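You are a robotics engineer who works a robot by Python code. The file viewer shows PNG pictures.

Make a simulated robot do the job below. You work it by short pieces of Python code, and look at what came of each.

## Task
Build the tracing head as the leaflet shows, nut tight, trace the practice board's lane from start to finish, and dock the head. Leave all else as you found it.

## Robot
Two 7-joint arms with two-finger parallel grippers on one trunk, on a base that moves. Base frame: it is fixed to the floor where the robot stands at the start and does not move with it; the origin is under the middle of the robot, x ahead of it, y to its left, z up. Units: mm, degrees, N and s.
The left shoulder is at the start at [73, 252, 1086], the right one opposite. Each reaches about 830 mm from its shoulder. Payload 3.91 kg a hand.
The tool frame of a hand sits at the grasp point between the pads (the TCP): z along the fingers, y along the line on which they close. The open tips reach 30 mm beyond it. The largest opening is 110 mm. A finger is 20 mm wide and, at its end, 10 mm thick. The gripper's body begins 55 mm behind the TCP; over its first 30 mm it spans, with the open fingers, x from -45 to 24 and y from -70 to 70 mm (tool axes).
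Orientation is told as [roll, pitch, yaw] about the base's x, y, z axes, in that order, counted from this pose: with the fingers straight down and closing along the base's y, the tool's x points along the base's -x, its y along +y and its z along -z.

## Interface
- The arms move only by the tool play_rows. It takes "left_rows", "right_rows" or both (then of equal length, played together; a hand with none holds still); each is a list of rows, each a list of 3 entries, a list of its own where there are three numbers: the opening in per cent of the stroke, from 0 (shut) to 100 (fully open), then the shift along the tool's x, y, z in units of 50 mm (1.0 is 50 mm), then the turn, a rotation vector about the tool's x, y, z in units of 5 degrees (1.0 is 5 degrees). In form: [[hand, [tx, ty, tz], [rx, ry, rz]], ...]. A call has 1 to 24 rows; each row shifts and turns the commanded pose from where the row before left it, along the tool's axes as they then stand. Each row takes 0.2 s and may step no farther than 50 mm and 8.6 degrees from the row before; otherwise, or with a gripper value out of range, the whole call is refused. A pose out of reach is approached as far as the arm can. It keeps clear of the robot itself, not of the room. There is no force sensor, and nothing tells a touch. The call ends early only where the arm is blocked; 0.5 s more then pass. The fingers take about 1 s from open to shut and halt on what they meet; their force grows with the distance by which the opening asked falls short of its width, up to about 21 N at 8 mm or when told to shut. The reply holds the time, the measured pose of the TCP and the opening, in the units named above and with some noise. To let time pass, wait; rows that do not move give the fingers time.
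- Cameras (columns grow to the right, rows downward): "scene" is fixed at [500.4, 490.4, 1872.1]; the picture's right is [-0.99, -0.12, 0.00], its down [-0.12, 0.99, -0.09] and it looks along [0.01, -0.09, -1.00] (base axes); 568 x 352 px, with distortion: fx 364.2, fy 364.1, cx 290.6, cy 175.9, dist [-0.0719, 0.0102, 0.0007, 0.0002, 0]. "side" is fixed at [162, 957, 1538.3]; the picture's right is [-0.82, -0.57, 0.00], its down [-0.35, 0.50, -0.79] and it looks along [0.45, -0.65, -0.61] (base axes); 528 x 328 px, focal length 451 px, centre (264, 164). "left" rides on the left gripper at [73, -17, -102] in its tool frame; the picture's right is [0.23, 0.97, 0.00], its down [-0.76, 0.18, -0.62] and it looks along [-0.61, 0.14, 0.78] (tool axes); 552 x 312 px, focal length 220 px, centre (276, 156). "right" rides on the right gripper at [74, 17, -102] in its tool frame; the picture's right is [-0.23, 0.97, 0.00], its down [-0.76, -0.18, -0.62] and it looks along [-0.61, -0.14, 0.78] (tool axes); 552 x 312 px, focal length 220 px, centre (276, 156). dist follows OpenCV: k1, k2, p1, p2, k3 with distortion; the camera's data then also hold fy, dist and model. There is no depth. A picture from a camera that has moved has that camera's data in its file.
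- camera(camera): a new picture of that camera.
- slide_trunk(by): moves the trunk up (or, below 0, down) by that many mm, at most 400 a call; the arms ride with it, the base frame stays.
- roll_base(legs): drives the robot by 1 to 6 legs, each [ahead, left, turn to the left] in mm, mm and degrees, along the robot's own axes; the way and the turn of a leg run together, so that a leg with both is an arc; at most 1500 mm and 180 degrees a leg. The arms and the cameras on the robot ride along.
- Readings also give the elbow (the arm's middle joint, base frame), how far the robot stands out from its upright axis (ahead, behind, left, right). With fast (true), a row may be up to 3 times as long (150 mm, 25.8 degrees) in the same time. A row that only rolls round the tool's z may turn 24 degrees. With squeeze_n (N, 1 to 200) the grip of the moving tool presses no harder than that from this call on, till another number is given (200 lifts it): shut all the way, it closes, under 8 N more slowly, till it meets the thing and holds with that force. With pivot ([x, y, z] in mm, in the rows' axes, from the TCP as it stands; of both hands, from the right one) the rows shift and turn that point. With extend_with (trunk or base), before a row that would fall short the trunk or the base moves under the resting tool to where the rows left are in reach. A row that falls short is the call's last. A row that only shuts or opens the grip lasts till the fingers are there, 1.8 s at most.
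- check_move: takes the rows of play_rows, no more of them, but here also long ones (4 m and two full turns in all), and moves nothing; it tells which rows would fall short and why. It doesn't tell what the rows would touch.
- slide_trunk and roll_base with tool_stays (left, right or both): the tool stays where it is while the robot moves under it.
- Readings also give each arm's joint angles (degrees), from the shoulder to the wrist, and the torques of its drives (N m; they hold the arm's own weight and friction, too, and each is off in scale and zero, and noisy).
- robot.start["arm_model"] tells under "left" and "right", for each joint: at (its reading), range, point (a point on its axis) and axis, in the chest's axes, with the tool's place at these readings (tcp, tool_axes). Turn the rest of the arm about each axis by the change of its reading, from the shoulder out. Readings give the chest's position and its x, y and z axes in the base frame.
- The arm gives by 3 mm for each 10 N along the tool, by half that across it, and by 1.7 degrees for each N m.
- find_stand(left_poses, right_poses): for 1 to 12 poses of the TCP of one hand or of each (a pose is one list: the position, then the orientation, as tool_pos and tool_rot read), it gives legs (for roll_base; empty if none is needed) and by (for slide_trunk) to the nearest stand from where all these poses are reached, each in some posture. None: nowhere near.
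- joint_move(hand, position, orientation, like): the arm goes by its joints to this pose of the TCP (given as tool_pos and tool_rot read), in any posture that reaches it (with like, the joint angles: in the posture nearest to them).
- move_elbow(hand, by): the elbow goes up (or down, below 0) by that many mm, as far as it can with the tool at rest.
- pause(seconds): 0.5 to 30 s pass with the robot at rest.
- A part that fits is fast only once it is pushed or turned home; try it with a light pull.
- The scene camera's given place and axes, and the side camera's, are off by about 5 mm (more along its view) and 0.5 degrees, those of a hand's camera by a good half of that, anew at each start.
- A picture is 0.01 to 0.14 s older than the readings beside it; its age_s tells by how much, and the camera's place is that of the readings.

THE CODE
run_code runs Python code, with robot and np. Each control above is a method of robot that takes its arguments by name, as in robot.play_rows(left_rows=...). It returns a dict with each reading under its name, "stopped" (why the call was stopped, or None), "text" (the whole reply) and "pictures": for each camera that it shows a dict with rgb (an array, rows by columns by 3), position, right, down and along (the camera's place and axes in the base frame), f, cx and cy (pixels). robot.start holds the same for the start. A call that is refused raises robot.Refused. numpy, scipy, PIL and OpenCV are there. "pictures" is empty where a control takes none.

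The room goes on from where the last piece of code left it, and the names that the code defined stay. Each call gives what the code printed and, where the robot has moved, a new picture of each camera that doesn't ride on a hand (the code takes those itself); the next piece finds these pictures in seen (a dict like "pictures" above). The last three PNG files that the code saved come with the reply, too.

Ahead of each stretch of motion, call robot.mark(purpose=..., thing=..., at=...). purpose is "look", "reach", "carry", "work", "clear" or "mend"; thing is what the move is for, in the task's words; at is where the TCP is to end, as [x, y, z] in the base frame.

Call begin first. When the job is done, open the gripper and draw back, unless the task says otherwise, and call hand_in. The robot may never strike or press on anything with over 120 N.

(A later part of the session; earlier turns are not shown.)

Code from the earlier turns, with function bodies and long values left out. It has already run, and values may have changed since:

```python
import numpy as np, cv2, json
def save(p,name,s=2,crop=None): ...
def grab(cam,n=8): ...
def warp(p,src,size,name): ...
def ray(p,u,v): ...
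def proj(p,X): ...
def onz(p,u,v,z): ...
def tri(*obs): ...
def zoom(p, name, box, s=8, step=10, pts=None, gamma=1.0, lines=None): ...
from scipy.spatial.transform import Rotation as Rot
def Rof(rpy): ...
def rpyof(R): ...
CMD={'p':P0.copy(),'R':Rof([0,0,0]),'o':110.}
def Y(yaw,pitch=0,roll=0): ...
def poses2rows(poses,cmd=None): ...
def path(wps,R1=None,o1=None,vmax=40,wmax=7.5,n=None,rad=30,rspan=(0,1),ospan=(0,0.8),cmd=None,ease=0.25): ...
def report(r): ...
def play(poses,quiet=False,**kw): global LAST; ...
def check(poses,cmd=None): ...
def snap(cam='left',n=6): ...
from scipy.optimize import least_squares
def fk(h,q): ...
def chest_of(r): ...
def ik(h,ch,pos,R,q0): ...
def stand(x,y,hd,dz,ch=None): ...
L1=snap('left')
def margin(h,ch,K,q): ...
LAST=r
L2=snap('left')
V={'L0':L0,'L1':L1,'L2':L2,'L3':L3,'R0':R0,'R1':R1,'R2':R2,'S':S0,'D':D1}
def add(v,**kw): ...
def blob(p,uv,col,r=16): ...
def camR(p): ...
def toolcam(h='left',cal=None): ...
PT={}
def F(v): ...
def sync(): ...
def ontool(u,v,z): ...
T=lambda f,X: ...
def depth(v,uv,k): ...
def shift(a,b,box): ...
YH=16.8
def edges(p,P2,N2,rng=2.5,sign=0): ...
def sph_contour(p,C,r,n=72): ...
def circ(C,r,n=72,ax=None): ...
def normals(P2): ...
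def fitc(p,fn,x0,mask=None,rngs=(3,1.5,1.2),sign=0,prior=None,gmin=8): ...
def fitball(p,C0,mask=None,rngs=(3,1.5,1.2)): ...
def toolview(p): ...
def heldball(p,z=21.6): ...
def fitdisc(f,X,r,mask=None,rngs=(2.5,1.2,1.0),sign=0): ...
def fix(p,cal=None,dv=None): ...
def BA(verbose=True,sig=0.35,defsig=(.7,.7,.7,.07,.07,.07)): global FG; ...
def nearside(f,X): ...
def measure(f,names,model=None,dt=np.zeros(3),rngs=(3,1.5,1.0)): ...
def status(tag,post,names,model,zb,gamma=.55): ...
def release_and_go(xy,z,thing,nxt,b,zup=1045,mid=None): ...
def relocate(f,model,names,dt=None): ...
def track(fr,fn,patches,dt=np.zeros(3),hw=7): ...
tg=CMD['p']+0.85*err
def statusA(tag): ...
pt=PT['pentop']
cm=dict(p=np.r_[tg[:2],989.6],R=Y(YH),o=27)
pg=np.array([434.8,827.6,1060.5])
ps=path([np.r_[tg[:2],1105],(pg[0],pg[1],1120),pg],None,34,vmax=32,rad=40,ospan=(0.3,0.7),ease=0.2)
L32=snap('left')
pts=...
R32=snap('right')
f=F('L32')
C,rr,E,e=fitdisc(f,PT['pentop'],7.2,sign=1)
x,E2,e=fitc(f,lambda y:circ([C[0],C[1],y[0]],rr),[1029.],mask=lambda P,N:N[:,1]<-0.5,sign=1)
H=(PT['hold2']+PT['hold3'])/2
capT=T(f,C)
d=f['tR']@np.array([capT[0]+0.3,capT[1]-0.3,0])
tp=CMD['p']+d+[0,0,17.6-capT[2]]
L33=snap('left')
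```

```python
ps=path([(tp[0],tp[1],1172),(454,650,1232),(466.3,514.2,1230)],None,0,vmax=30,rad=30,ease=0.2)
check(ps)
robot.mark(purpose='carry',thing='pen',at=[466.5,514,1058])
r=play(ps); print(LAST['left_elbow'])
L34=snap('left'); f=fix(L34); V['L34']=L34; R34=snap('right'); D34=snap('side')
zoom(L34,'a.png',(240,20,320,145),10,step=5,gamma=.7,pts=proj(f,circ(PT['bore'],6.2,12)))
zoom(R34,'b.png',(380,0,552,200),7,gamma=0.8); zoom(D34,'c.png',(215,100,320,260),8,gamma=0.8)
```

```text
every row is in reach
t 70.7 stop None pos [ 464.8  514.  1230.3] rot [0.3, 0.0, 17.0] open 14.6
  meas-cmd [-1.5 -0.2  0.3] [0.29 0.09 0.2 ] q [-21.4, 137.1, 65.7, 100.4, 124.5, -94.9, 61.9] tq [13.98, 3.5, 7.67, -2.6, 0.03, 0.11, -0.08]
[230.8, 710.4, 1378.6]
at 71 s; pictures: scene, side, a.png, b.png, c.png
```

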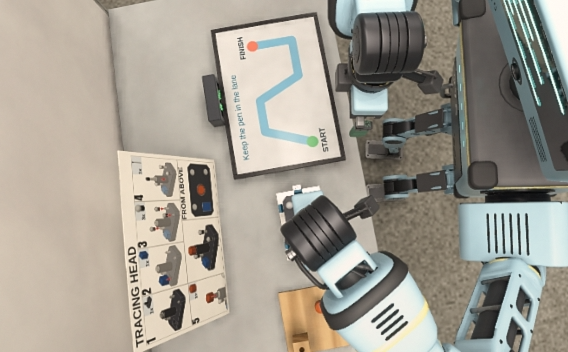

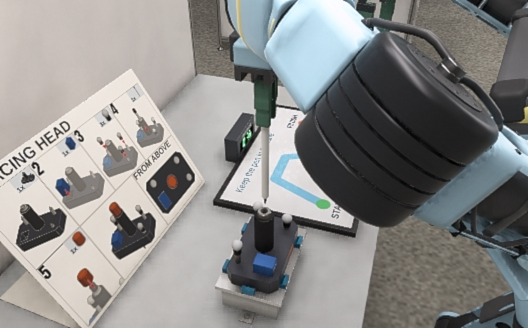

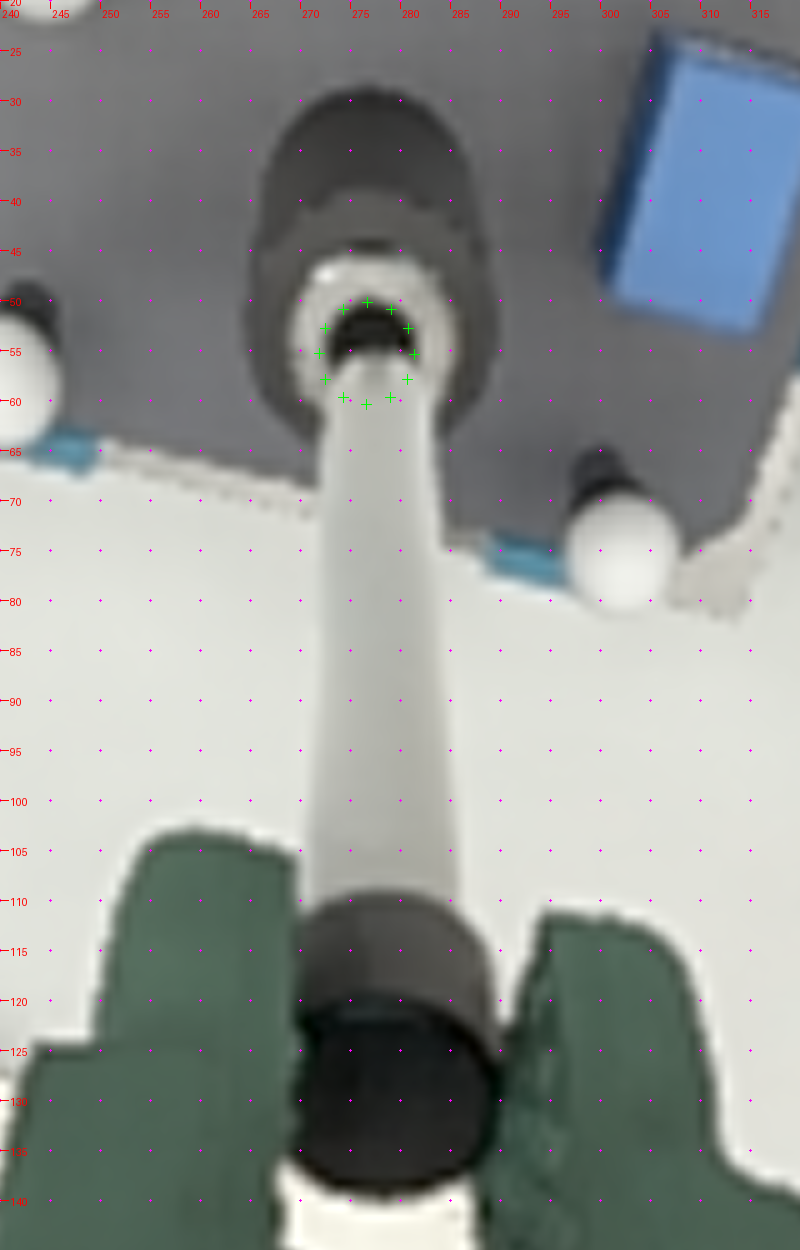

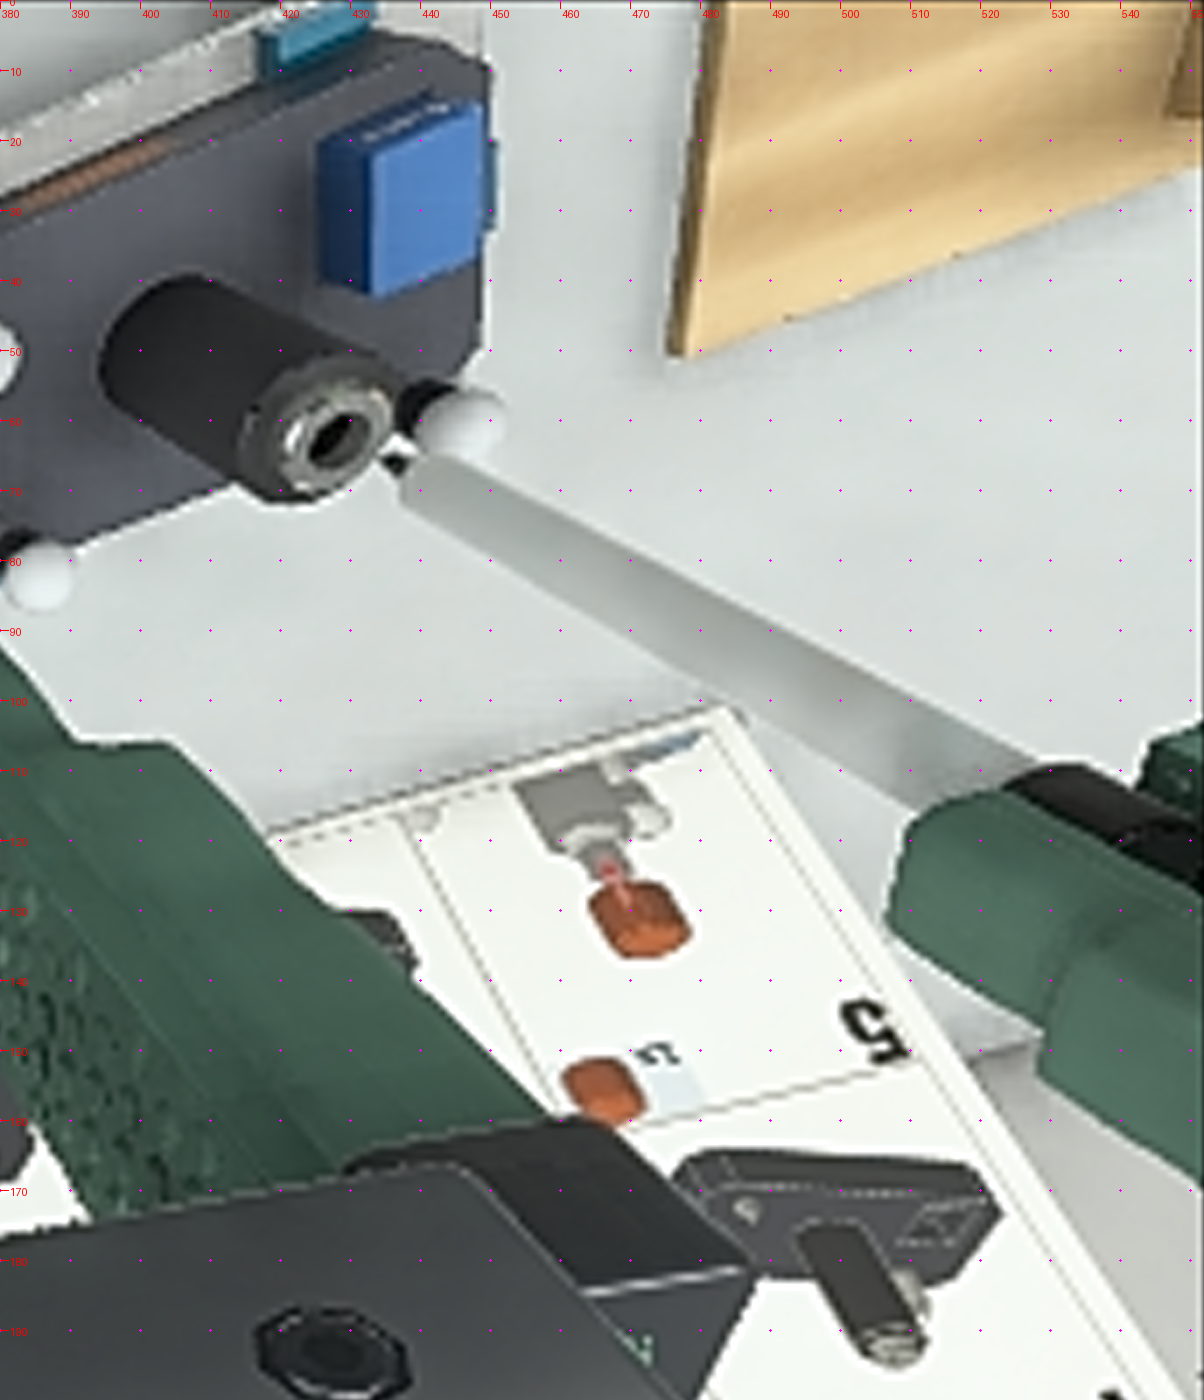

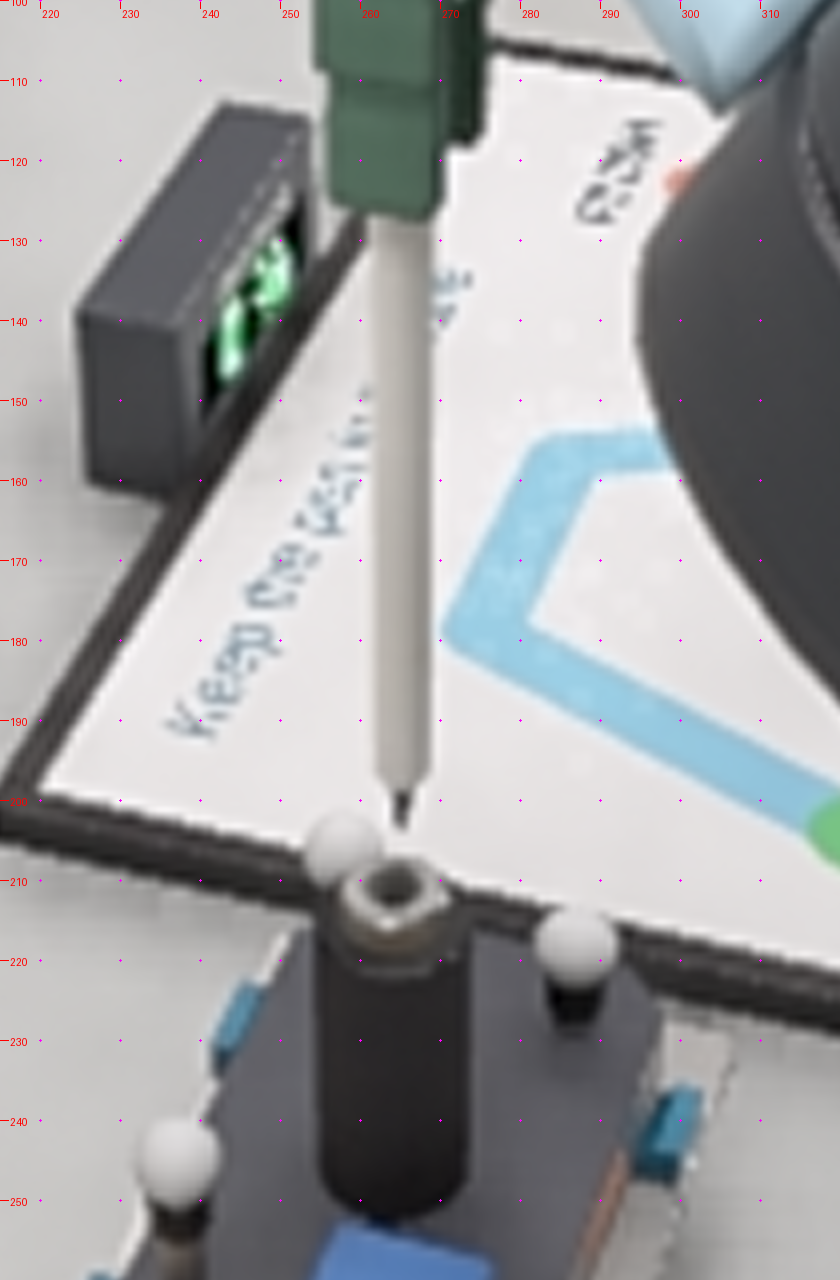

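```python
def pen_axis(views,x0,zr,rad=5.5,zb=1025.6):
    # x: foot x,y at zb, slope x,y, radius
    x=np.r_[x0,0,0,rad]
    def pts(f,x,zs):
        C=np.c_[x[0]+x[2]*(zs-zb),x[1]+x[3]*(zs-zb),zs]; a=np.array([x[2],x[3],1.]); n=np.cross(a,C[0]-f['position']); n/=np.linalg.norm(n)
        return proj(f,C+n*x[4]),proj(f,C-n*x[4])
    for rng in(3,1.5,1):
        data=[]
        for f,(z0,z1) in zip(views,zr):
            zs=np.linspace(z0,z1,40); a,b=pts(f,x,zs); t=a[-1]-a[0]; t/=np.linalg.norm(t); N=np.tile([t[1],-t[0]],(40,1))
            Ea,ga=edges(f,a,N,rng); Eb,gb=edges(f,b,N,rng); data.append((f,zs,Ea,Eb,N,np.minimum(ga,25)/25,np.minimum(gb,25)/25))
        def res(x):
            r=[]
            for f,zs,Ea,Eb,N,wa,wb in data:
                a,b=pts(f,x,zs); r+= [np.sum((a-Ea)*N,1)*wa/.25,np.sum((b-Eb)*N,1)*wb/.25]
            return np.concatenate(r)
        s=least_squares(res,x,loss='cauchy',x_scale=[1,1,.01,.01,1]); x=s.x
    return x,[np.r_[d[2],d[3]] for d in data]
views=[fix(L34),fix(R34),fix(D34)]
# shift each camera so that all agree on the bore
B=np.array([466.5,514.0,1025.6]); 
for f in views:
    C,rr,E,e=fitdisc(f,B,6.2,sign=1,mask=(lambda P,N:N[:,1]<0.1) if f is views[0] else None); print(C.round(2),round(rr,2),round(e,2)); f['position']=f['position']+(B-C)
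x,EE=pen_axis(views,B[:2]+[-1,0],[(1065,1185),(1065,1170),(1060,1180)]); print('foot-bore',(x[:2]-B[:2]).round(2),'lean deg',np.degrees(x[2:4]).round(2),x[4])
for sub in([0,1],[0,2],[1,2]):
    y,_=pen_axis([views[i] for i in sub],x[:2],[[(1065,1185),(1065,1170),(1060,1180)][i] for i in sub]); print(sub,(y[:2]-B[:2]).round(2),np.degrees(y[2:4]).round(2))
print('tip',tri((views[1],433.5,64.7),(views[2],265.2,203.7)))
zoom(R34,'b.png',(410,45,470,95),18,step=5,gamma=0.8,pts=EE[1]); zoom(D34,'c.png',(248,170,282,225),18,step=5,gamma=0.8,pts=EE[2])
```

```text
[ 466.07  514.06 1025.6 ] 6.15 0.01
[ 466.12  512.99 1025.6 ] 6.15 0.0
[ 466.41  514.36 1025.6 ] 5.92 0.0
foot-bore [-2.02 -0.86] lean deg [0.5  0.25] 5.638402815979481
[0, 1] [-1.41  0.18] [ 0.25 -0.21]
[0, 2] [-1.95 -0.95] [0.44 0.3 ]
[1, 2] [-2.02 -0.86] [0.5  0.24]
tip (array([ 464.9,  512.7, 1040.8]), [0.6, 0.6])
at 71 s; pictures: b.png, c.png
```

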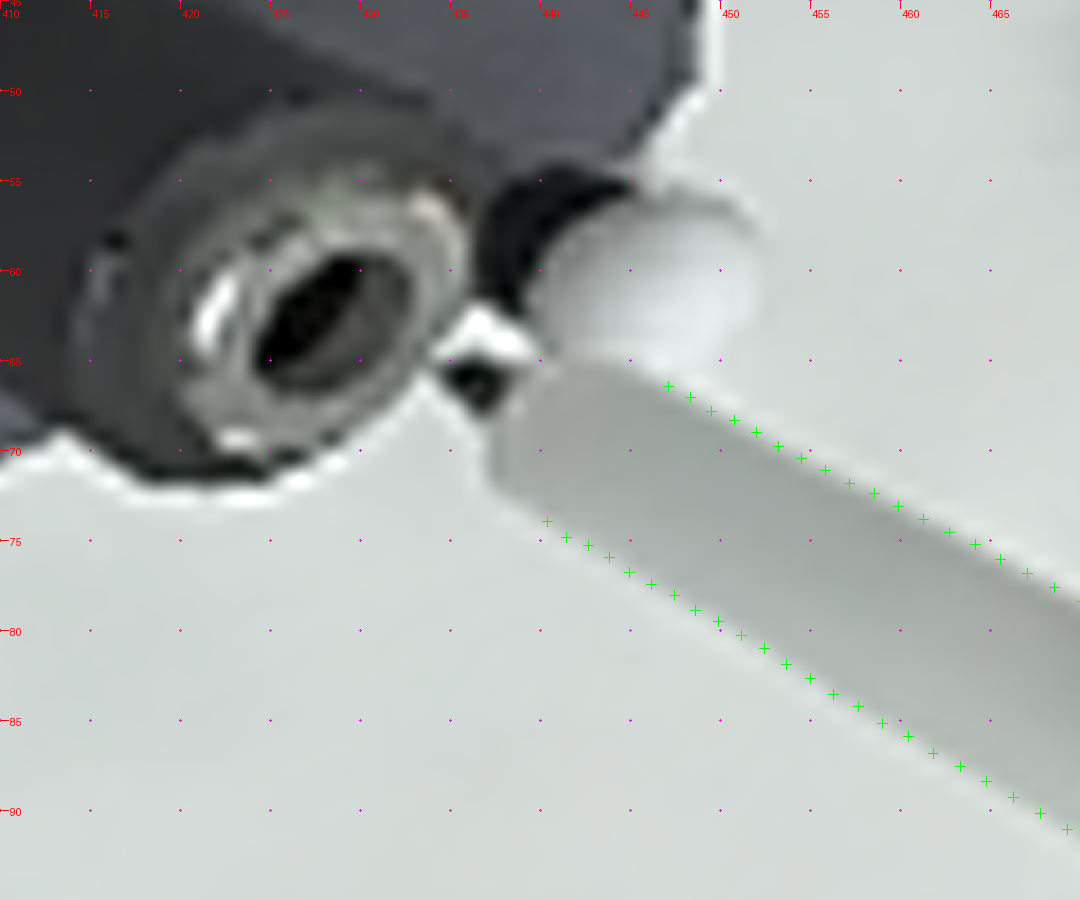

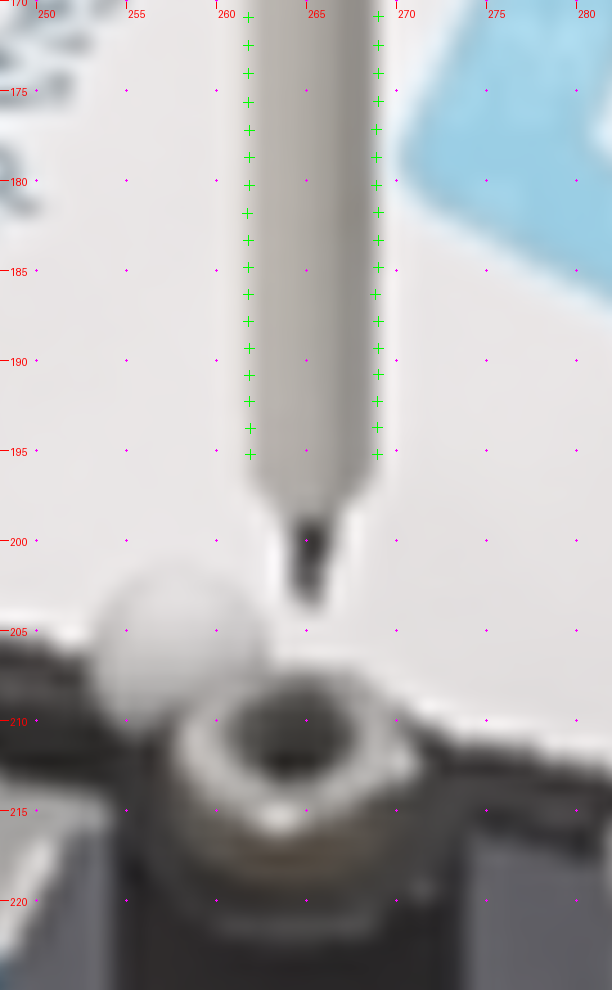

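```python
RP=Rot.from_rotvec(np.radians([0.13,-0.42,0])).as_matrix()@Y(YH)
cp_=CMD['p'][:2]+[0.35,0.15]
robot.mark(purpose='work',thing='pen',at=[cp_[0],cp_[1],1058])
r=play([(np.r_[cp_,z],RP,0) for z in(1227,1221,1213,1204,1195,1186,1180)])
L35=snap('left'); R35=snap('right'); D35=snap('side')
zoom(R35,'b.png',(400,35,500,115),10,step=5,gamma=0.8); zoom(D35,'c.png',(240,140,290,235),11,step=5,gamma=0.8); zoom(L35,'a.png',(240,20,320,145),8,step=5,gamma=.7)
```

```text
t 72.6 stop None pos [ 465.   513.2 1186.8] rot [0.0, -0.9, 16.9] open 14.5
  meas-cmd [-1.65 -1.15  6.8 ] [ 0.13 -0.44  0.1 ] q [-23.8, 135.4, 63.0, 105.4, 120.7, -88.9, 63.4] tq [9.33, 2.97, 3.73, 0.03, -0.05, 0.22, -0.03]
at 73 s; pictures: scene, side, b.png, c.png, a.png
```

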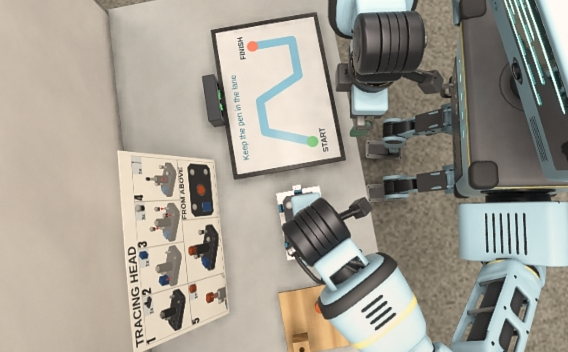

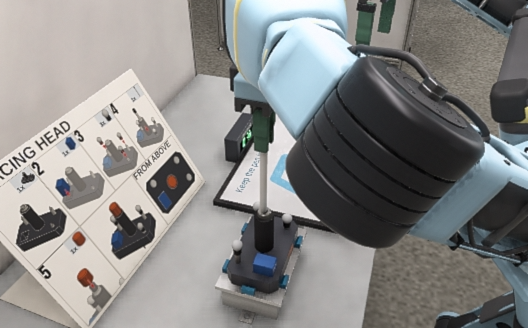

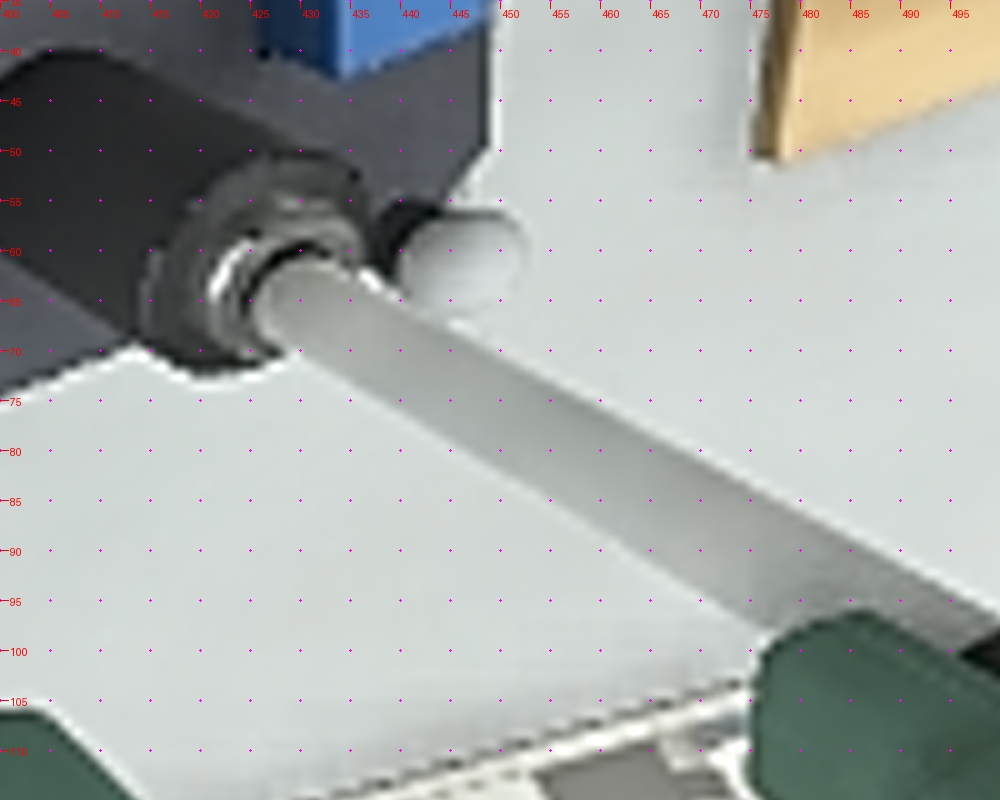

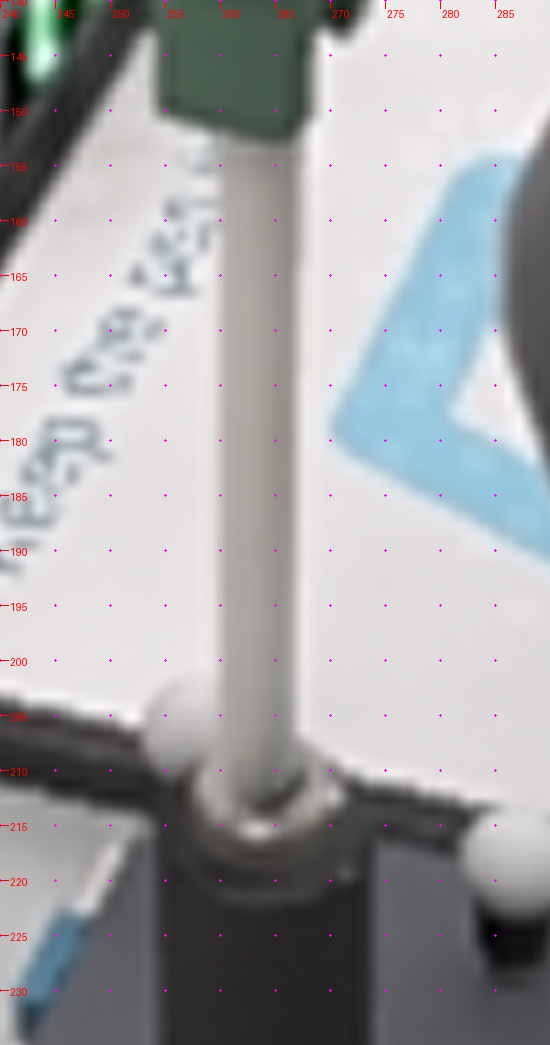

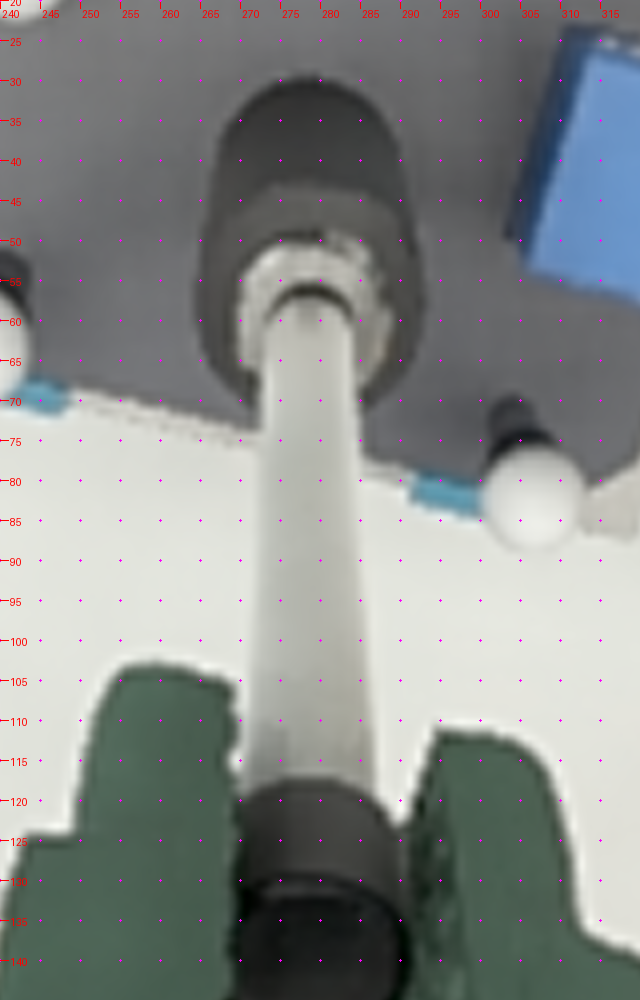

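```python
def penrel(Lp,Rp,Dp,ztop):
    views=[fix(Lp),fix(Rp),fix(Dp)]
    out=[]
    # the column's outline serves as the reference, as the bore is partly hidden
    for f in views:
        x,E=pen_axis([f],B[:2],[(955,1010)],rad=16,zb=1000); 
        out.append(x)
    return views,out
def cyl_offset(f,z0,z1,rad,zref,rng=3,xy=None):
    # sideways offset (mm, as seen by this camera) of an upright cylinder from B, at height zref, and its lean
    d=B[:2]-f['position'][:2]; n=np.array([-d[1],d[0],0])/np.linalg.norm(d); zs=np.linspace(z0,z1,40); x=np.array([0,0,rad])
    def pts(x):
        C=np.c_[np.tile(B[:2],(40,1)),zs]+np.outer(x[0]+x[1]*(zs-zref),n); k=1/np.sqrt(1-(x[2]/np.linalg.norm(d))**2); return proj(f,C+n*x[2]*k),proj(f,C-n*x[2]*k)
    for rg in(rng,1.5,1):
        a,b=pts(x); Ns=[]
        for q in(a,b): t=q[-1]-q[0]; t/=np.linalg.norm(t); Ns.append(np.tile([t[1],-t[0]],(40,1)))
        Ea,ga=edges(f,a,Ns[0],rg); Eb,gb=edges(f,b,Ns[1],rg)
        s=least_squares(lambda x:np.r_[np.sum((pts(x)[0]-Ea)*Ns[0],1)*np.minimum(ga,25)/25,np.sum((pts(x)[1]-Eb)*Ns[1],1)*np.minimum(gb,25)/25]/.25,x,loss='cauchy',x_scale=[1,.01,1]); x=s.x
    return n[:2],x,np.r_[Ea,Eb]
def pen_vs_column(ps_,zr):
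    A=[];b=[];l=[]
    for p,(z0,z1) in zip(ps_,zr):
        f=fix(p); n,xc,E1=cyl_offset(f,960,1012,16,1010); n,xp,E2=cyl_offset(f,z0,z1,5.6,1026)
        print(p['cam'],n.round(2),'col',xc.round(3),'pen',xp.round(3),'rel',round(xp[0]-xc[0],2)); A.append(n); b.append(xp[0]-xc[0]); l.append(xp[1])
    A=np.array(A); o=np.linalg.lstsq(A,np.array(b),rcond=None)[0]; le=np.linalg.lstsq(A,np.array(l),rcond=None)[0]
    print('offset',o.round(2),'res',(A@o-b).round(2),'lean deg',np.degrees(le).round(2)); return o,le
o34=pen_vs_column([L34,R34,D34],[(1075,1185),(1065,1170),(1060,1180)])
o35=pen_vs_column([L35,R35,D35],[(1065,1150),(1045,1130),(1045,1140)])
t=toolview(L35); x,E,e=fitc(t,lambda y:circ([y[0],y[1],y[2]],7.7),[-0.3,0.3,7.],mask=lambda P,N:np.abs(N[:,1])>.6,rngs=(3,2,1)); print('cap',x)
t=toolview(L34); x,E,e=fitc(t,lambda y:circ([y[0],y[1],y[2]],7.7),[-0.3,0.3,18.5],mask=lambda P,N:np.abs(N[:,1])>.6,rngs=(3,2,1)); print('cap before',x)
zoom(L35,'a.png',(250,95,310,165),14,step=5,gamma=.5); zoom(L35,'b.png',(258,42,298,80),24,step=5,gamma=1)
```

```text
left [-0.52  0.85] col [ 0.254  0.001 17.201] pen [ 0.566 -0.001  5.718] rel 0.31
right [-0.87  0.5 ] col [-0.113  0.004 16.854] pen [ 1.19  -0.007  5.726] rel 1.3
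side [0.83 0.56] col [ 0.28   0.007 16.662] pen [-1.974  0.009  5.509] rel -2.25
offset [-2.08 -0.93] res [-0.03  0.03  0.01] lean deg [0.49 0.21]
left [-0.52  0.85] col [ 0.074  0.001 17.341] pen [-0.967  0.005  5.61 ] rel -1.04
right [-0.87  0.5 ] col [ 0.004 -0.001 16.857] pen [-1.045 -0.003  5.659] rel -1.05
side [0.83 0.56] col [ 0.294  0.008 16.686] pen [1.447 0.001 5.43 ] rel 1.15
offset [ 1.37 -0.15] res [ 0.2  -0.22 -0.1 ] lean deg [0.07 0.15]
cap [ 0.02860481 -0.01490895  6.42430933]
cap before [ 0.02318376 -0.21882603 17.47782904]
at 73 s; pictures: a.png, b.png
```

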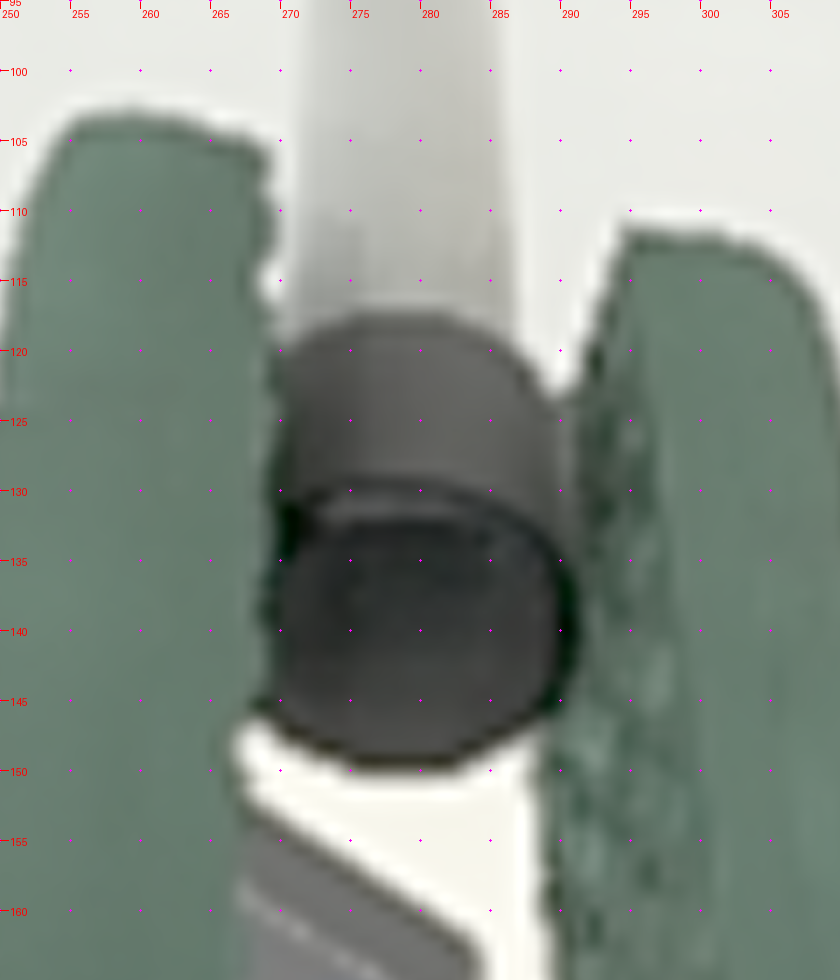

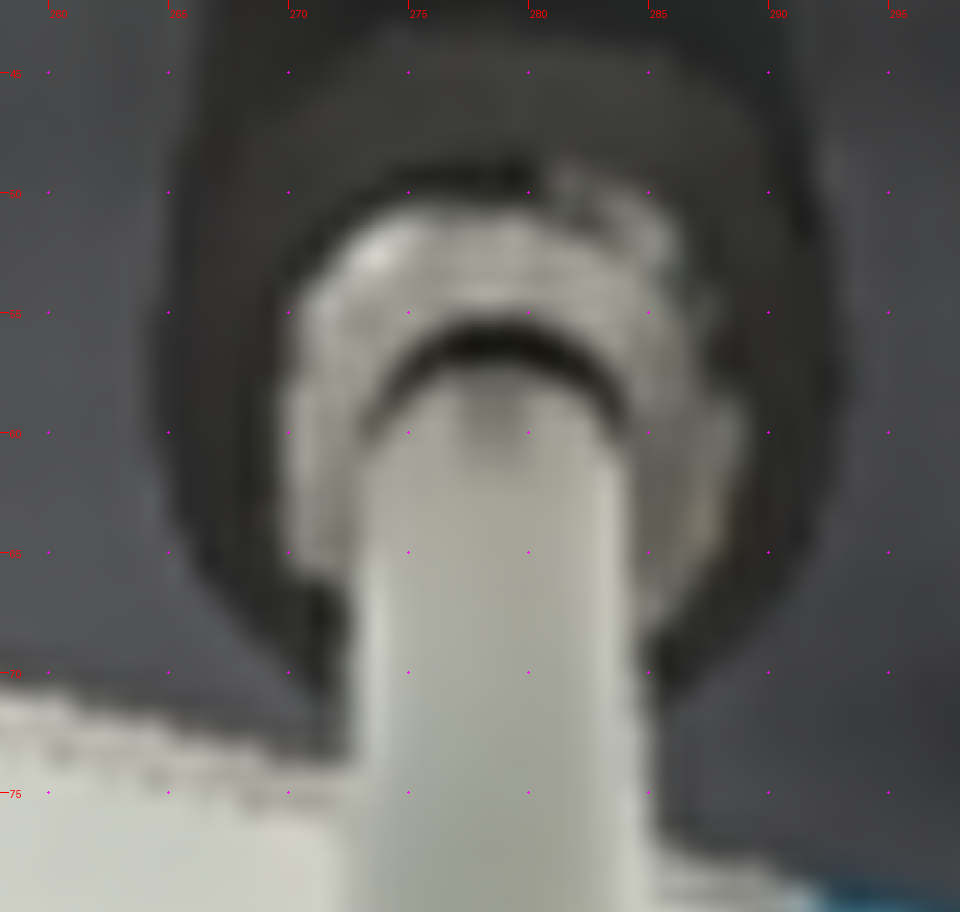

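```python
robot.mark(purpose='mend',thing='pen',at=[cp_[0]-1.1,cp_[1]+0.1,1189.5])
cp2=cp_+[-1.1,0.1]
r=play([(np.r_[cp_,1185],RP,0),(np.r_[cp_,1188.5],RP,0),(np.r_[cp2,1189.5],RP,0)])
L36=snap('left'); R36=snap('right'); D36=snap('side')
o36,le=pen_vs_column([L36,R36,D36],[(1065,1150),(1045,1130),(1045,1140)])
zoom(L36,'a.png',(258,42,298,80),20,step=5,gamma=1); zoom(D36,'c.png',(248,190,282,225),20,step=5,gamma=0.8); zoom(R36,'b.png',(410,45,455,85),20,step=5,gamma=0.8)
```

```text
t 73.5 stop None pos [ 465.9  514.1 1190.6] rot [0.2, -0.5, 16.8] open 14.6
  meas-cmd [ 0.35 -0.35  1.1 ] [ 0.21 -0.    0.  ] q [-23.3, 135.6, 63.0, 105.1, 121.4, -89.5, 63.3] tq [14.47, 3.01, 7.93, -2.67, 0.05, -0.05, -0.09]
left [-0.52  0.85] col [ 0.604  0.008 16.995] pen [-0.145  0.004  5.518] rel -0.75
right [-0.86  0.5 ] col [-0.158  0.002 16.754] pen [-0.118 -0.004  5.65 ] rel 0.04
side [0.83 0.56] col [ 0.287  0.008 16.669] pen [0.221 0.006 5.932] rel -0.07
offset [ 0.06 -0.49] res [ 0.3  -0.34 -0.16] lean deg [0.3 0.3]
at 74 s; pictures: scene, side, a.png, c.png, b.png
```

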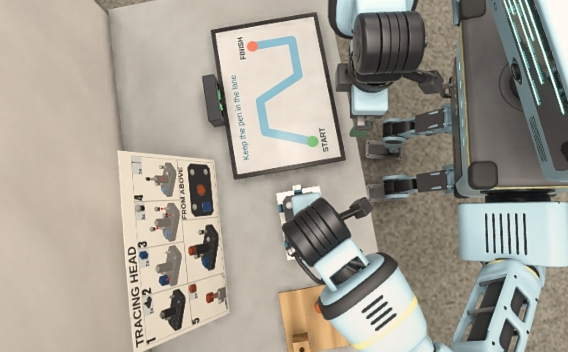

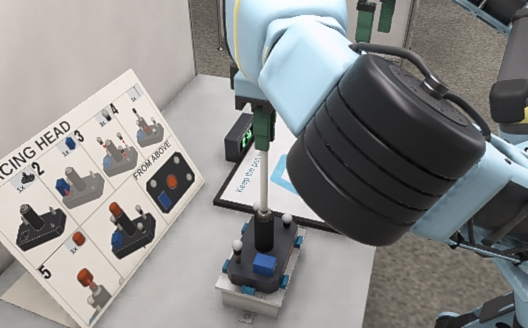

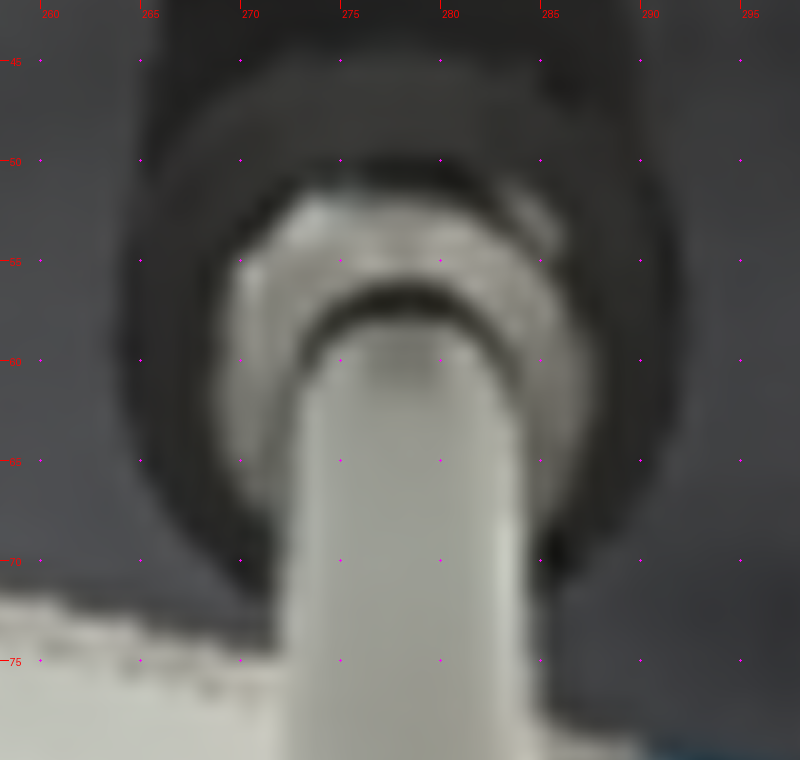

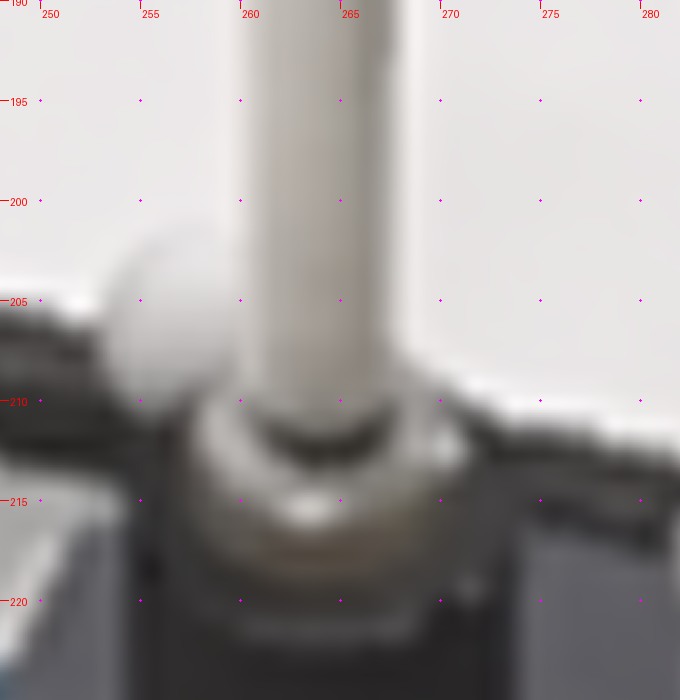

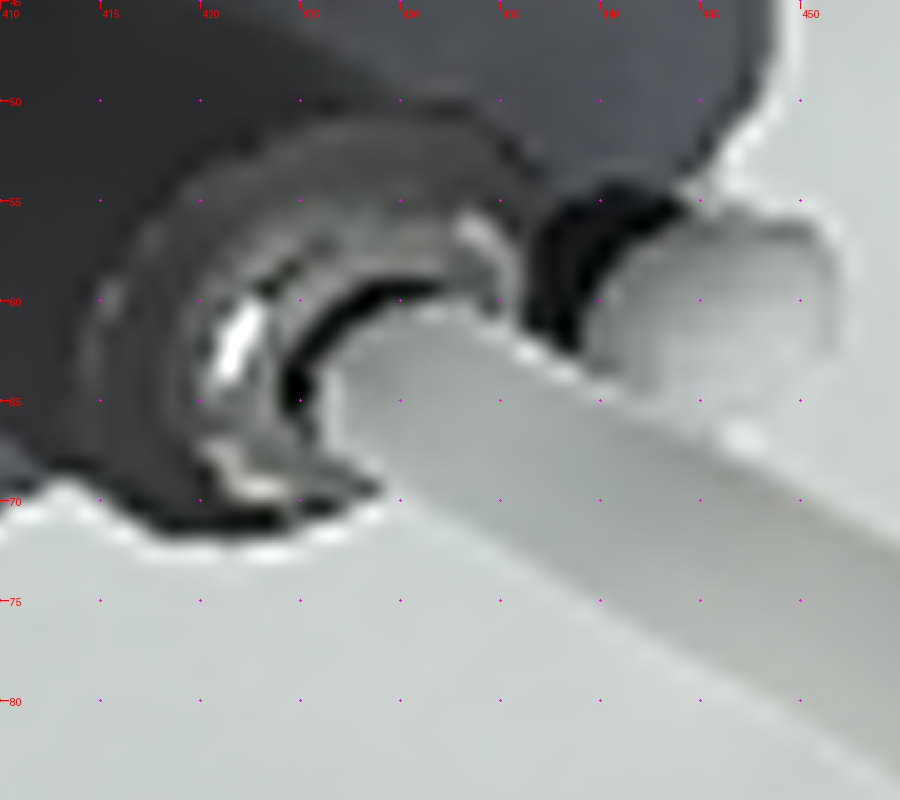

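```python
robot.mark(purpose='work',thing='pen',at=[cp2[0],cp2[1],1060])
cp3=cp2+[-0.1,0.2]
r=play([(np.r_[cp3,z],RP,0) for z in(1187.5,1185,1182.5)])
L37=snap('left'); R37=snap('right'); D37=snap('side')
o37,le=pen_vs_column([L37,R37,D37],[(1065,1150),(1045,1130),(1045,1140)])
zoom(L37,'a.png',(258,42,298,80),20,step=5,gamma=1); zoom(R37,'b.png',(410,45,455,85),20,step=5,gamma=0.8)
```

```text
t 74.4 stop None pos [ 464.4  515.3 1182.3] rot [0.1, -0.4, 16.8] open 14.6
  meas-cmd [-1.05  0.65 -0.2 ] [0.08 0.07 0.  ] q [-23.8, 135.2, 62.5, 105.9, 120.8, -88.5, 63.4] tq [14.07, 2.81, 7.71, -2.23, -0.11, -0.01, -0.07]
left [-0.5   0.86] col [ 0.928  0.011 17.176] pen [0.941 0.004 5.603] rel 0.01
right [-0.87  0.5 ] col [-0.062  0.001 16.806] pen [ 0.347 -0.003  5.73 ] rel 0.41
side [0.83 0.56] col [ 0.264  0.007 16.671] pen [0.164 0.007 5.922] rel -0.1
offset [-0.25  0.04] res [ 0.15 -0.17 -0.08] lean deg [0.3  0.33]
at 74 s; pictures: scene, side, a.png, b.png
```

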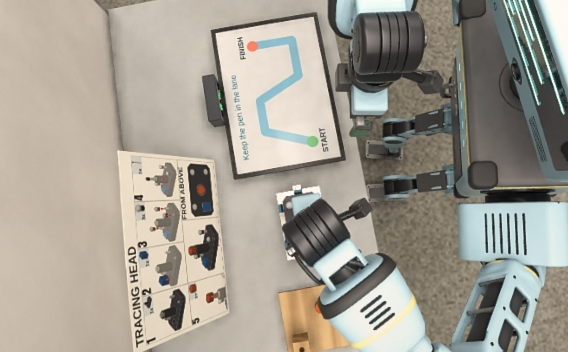

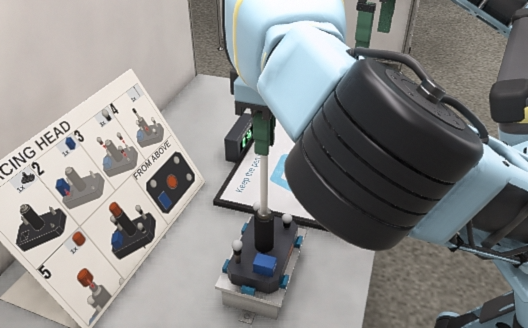

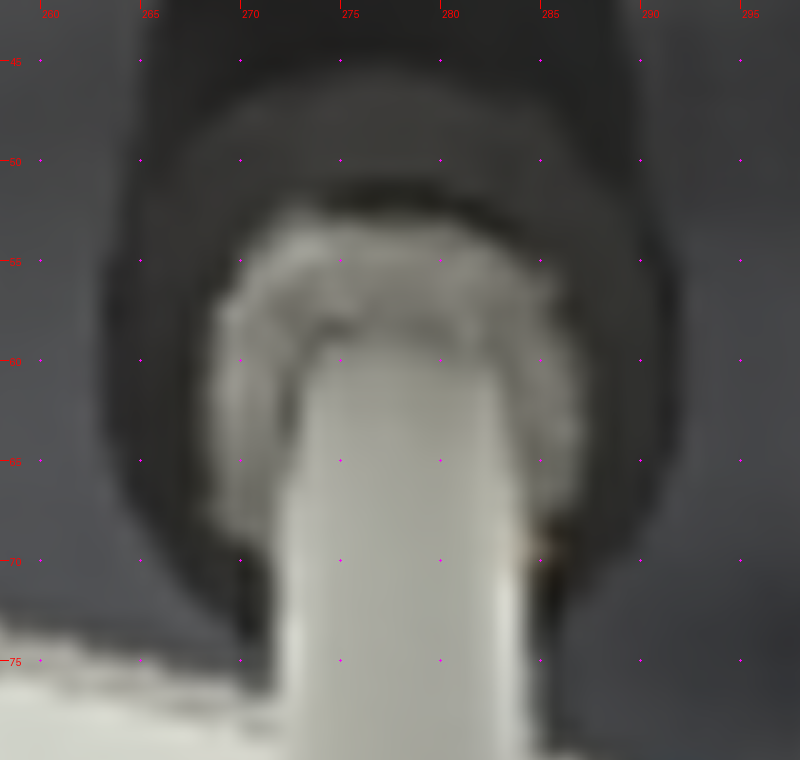

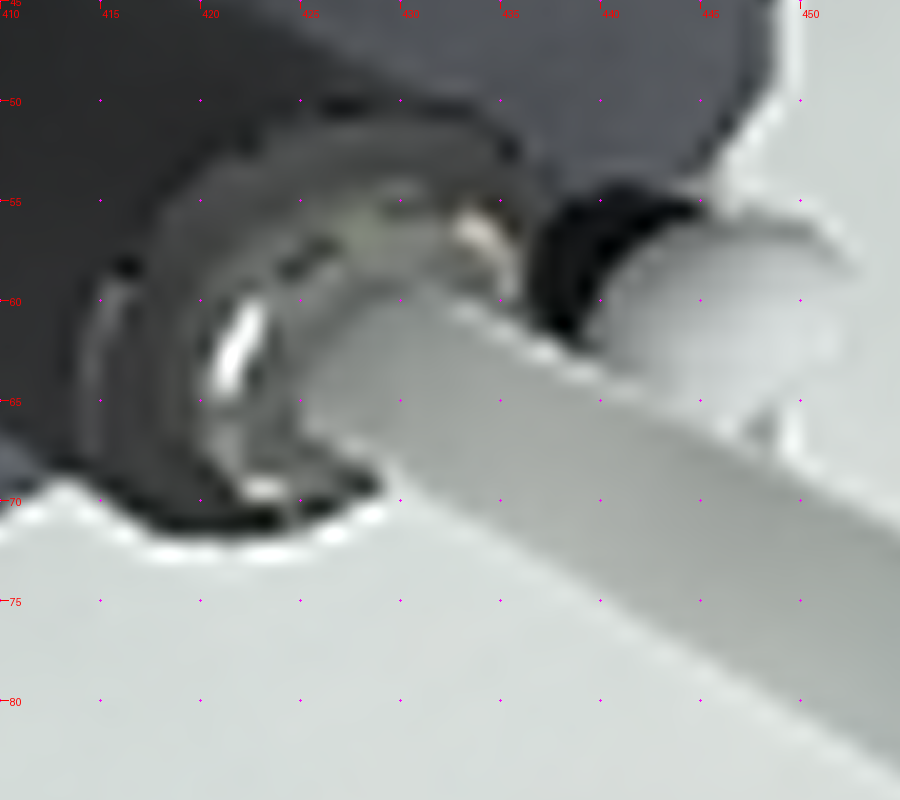

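```python
r=play(path([np.r_[cp3+[0.2,-0.2],1125]],vmax=12))
if abs(LAST['left_tool_pos'][2]-CMD['p'][2])<3.2 and not r['stopped']:
    r=play(path([np.r_[cp3+[0.4,-0.3],1058]],vmax=12))
L38=snap('left'); R38=snap('right'); D38=snap('side')
zoom(L38,'a.png',(235,60,325,165),10,step=5,gamma=.6); zoom(R38,'b.png',(400,35,480,105),12,step=5,gamma=0.8); zoom(D38,'c.png',(205,180,320,328),7,gamma=0.8)
```

```text
t 76.1 stop None pos [ 464.6  515.5 1124.7] rot [0.2, -0.5, 16.8] open 14.6
  meas-cmd [-1.05  1.05 -0.3 ] [ 0.21 -0.    0.  ] q [-27.8, 133.8, 59.8, 110.9, 115.6, -82.3, 65.9] tq [14.13, 3.69, 8.14, -1.56, -0.06, 0.12, -0.03]
t 78.0 stop None pos [ 464.4  515.7 1057.6] rot [0.2, -0.5, 16.8] open 14.6
  meas-cmd [-1.45  1.35 -0.4 ] [ 0.21 -0.    0.  ] q [-35.1, 133.2, 56.8, 114.2, 108.0, -75.0, 68.8] tq [15.06, 2.68, 8.29, -0.81, -0.08, 0.0, -0.07]
at 78 s; pictures: scene, side, a.png, b.png, c.png
```

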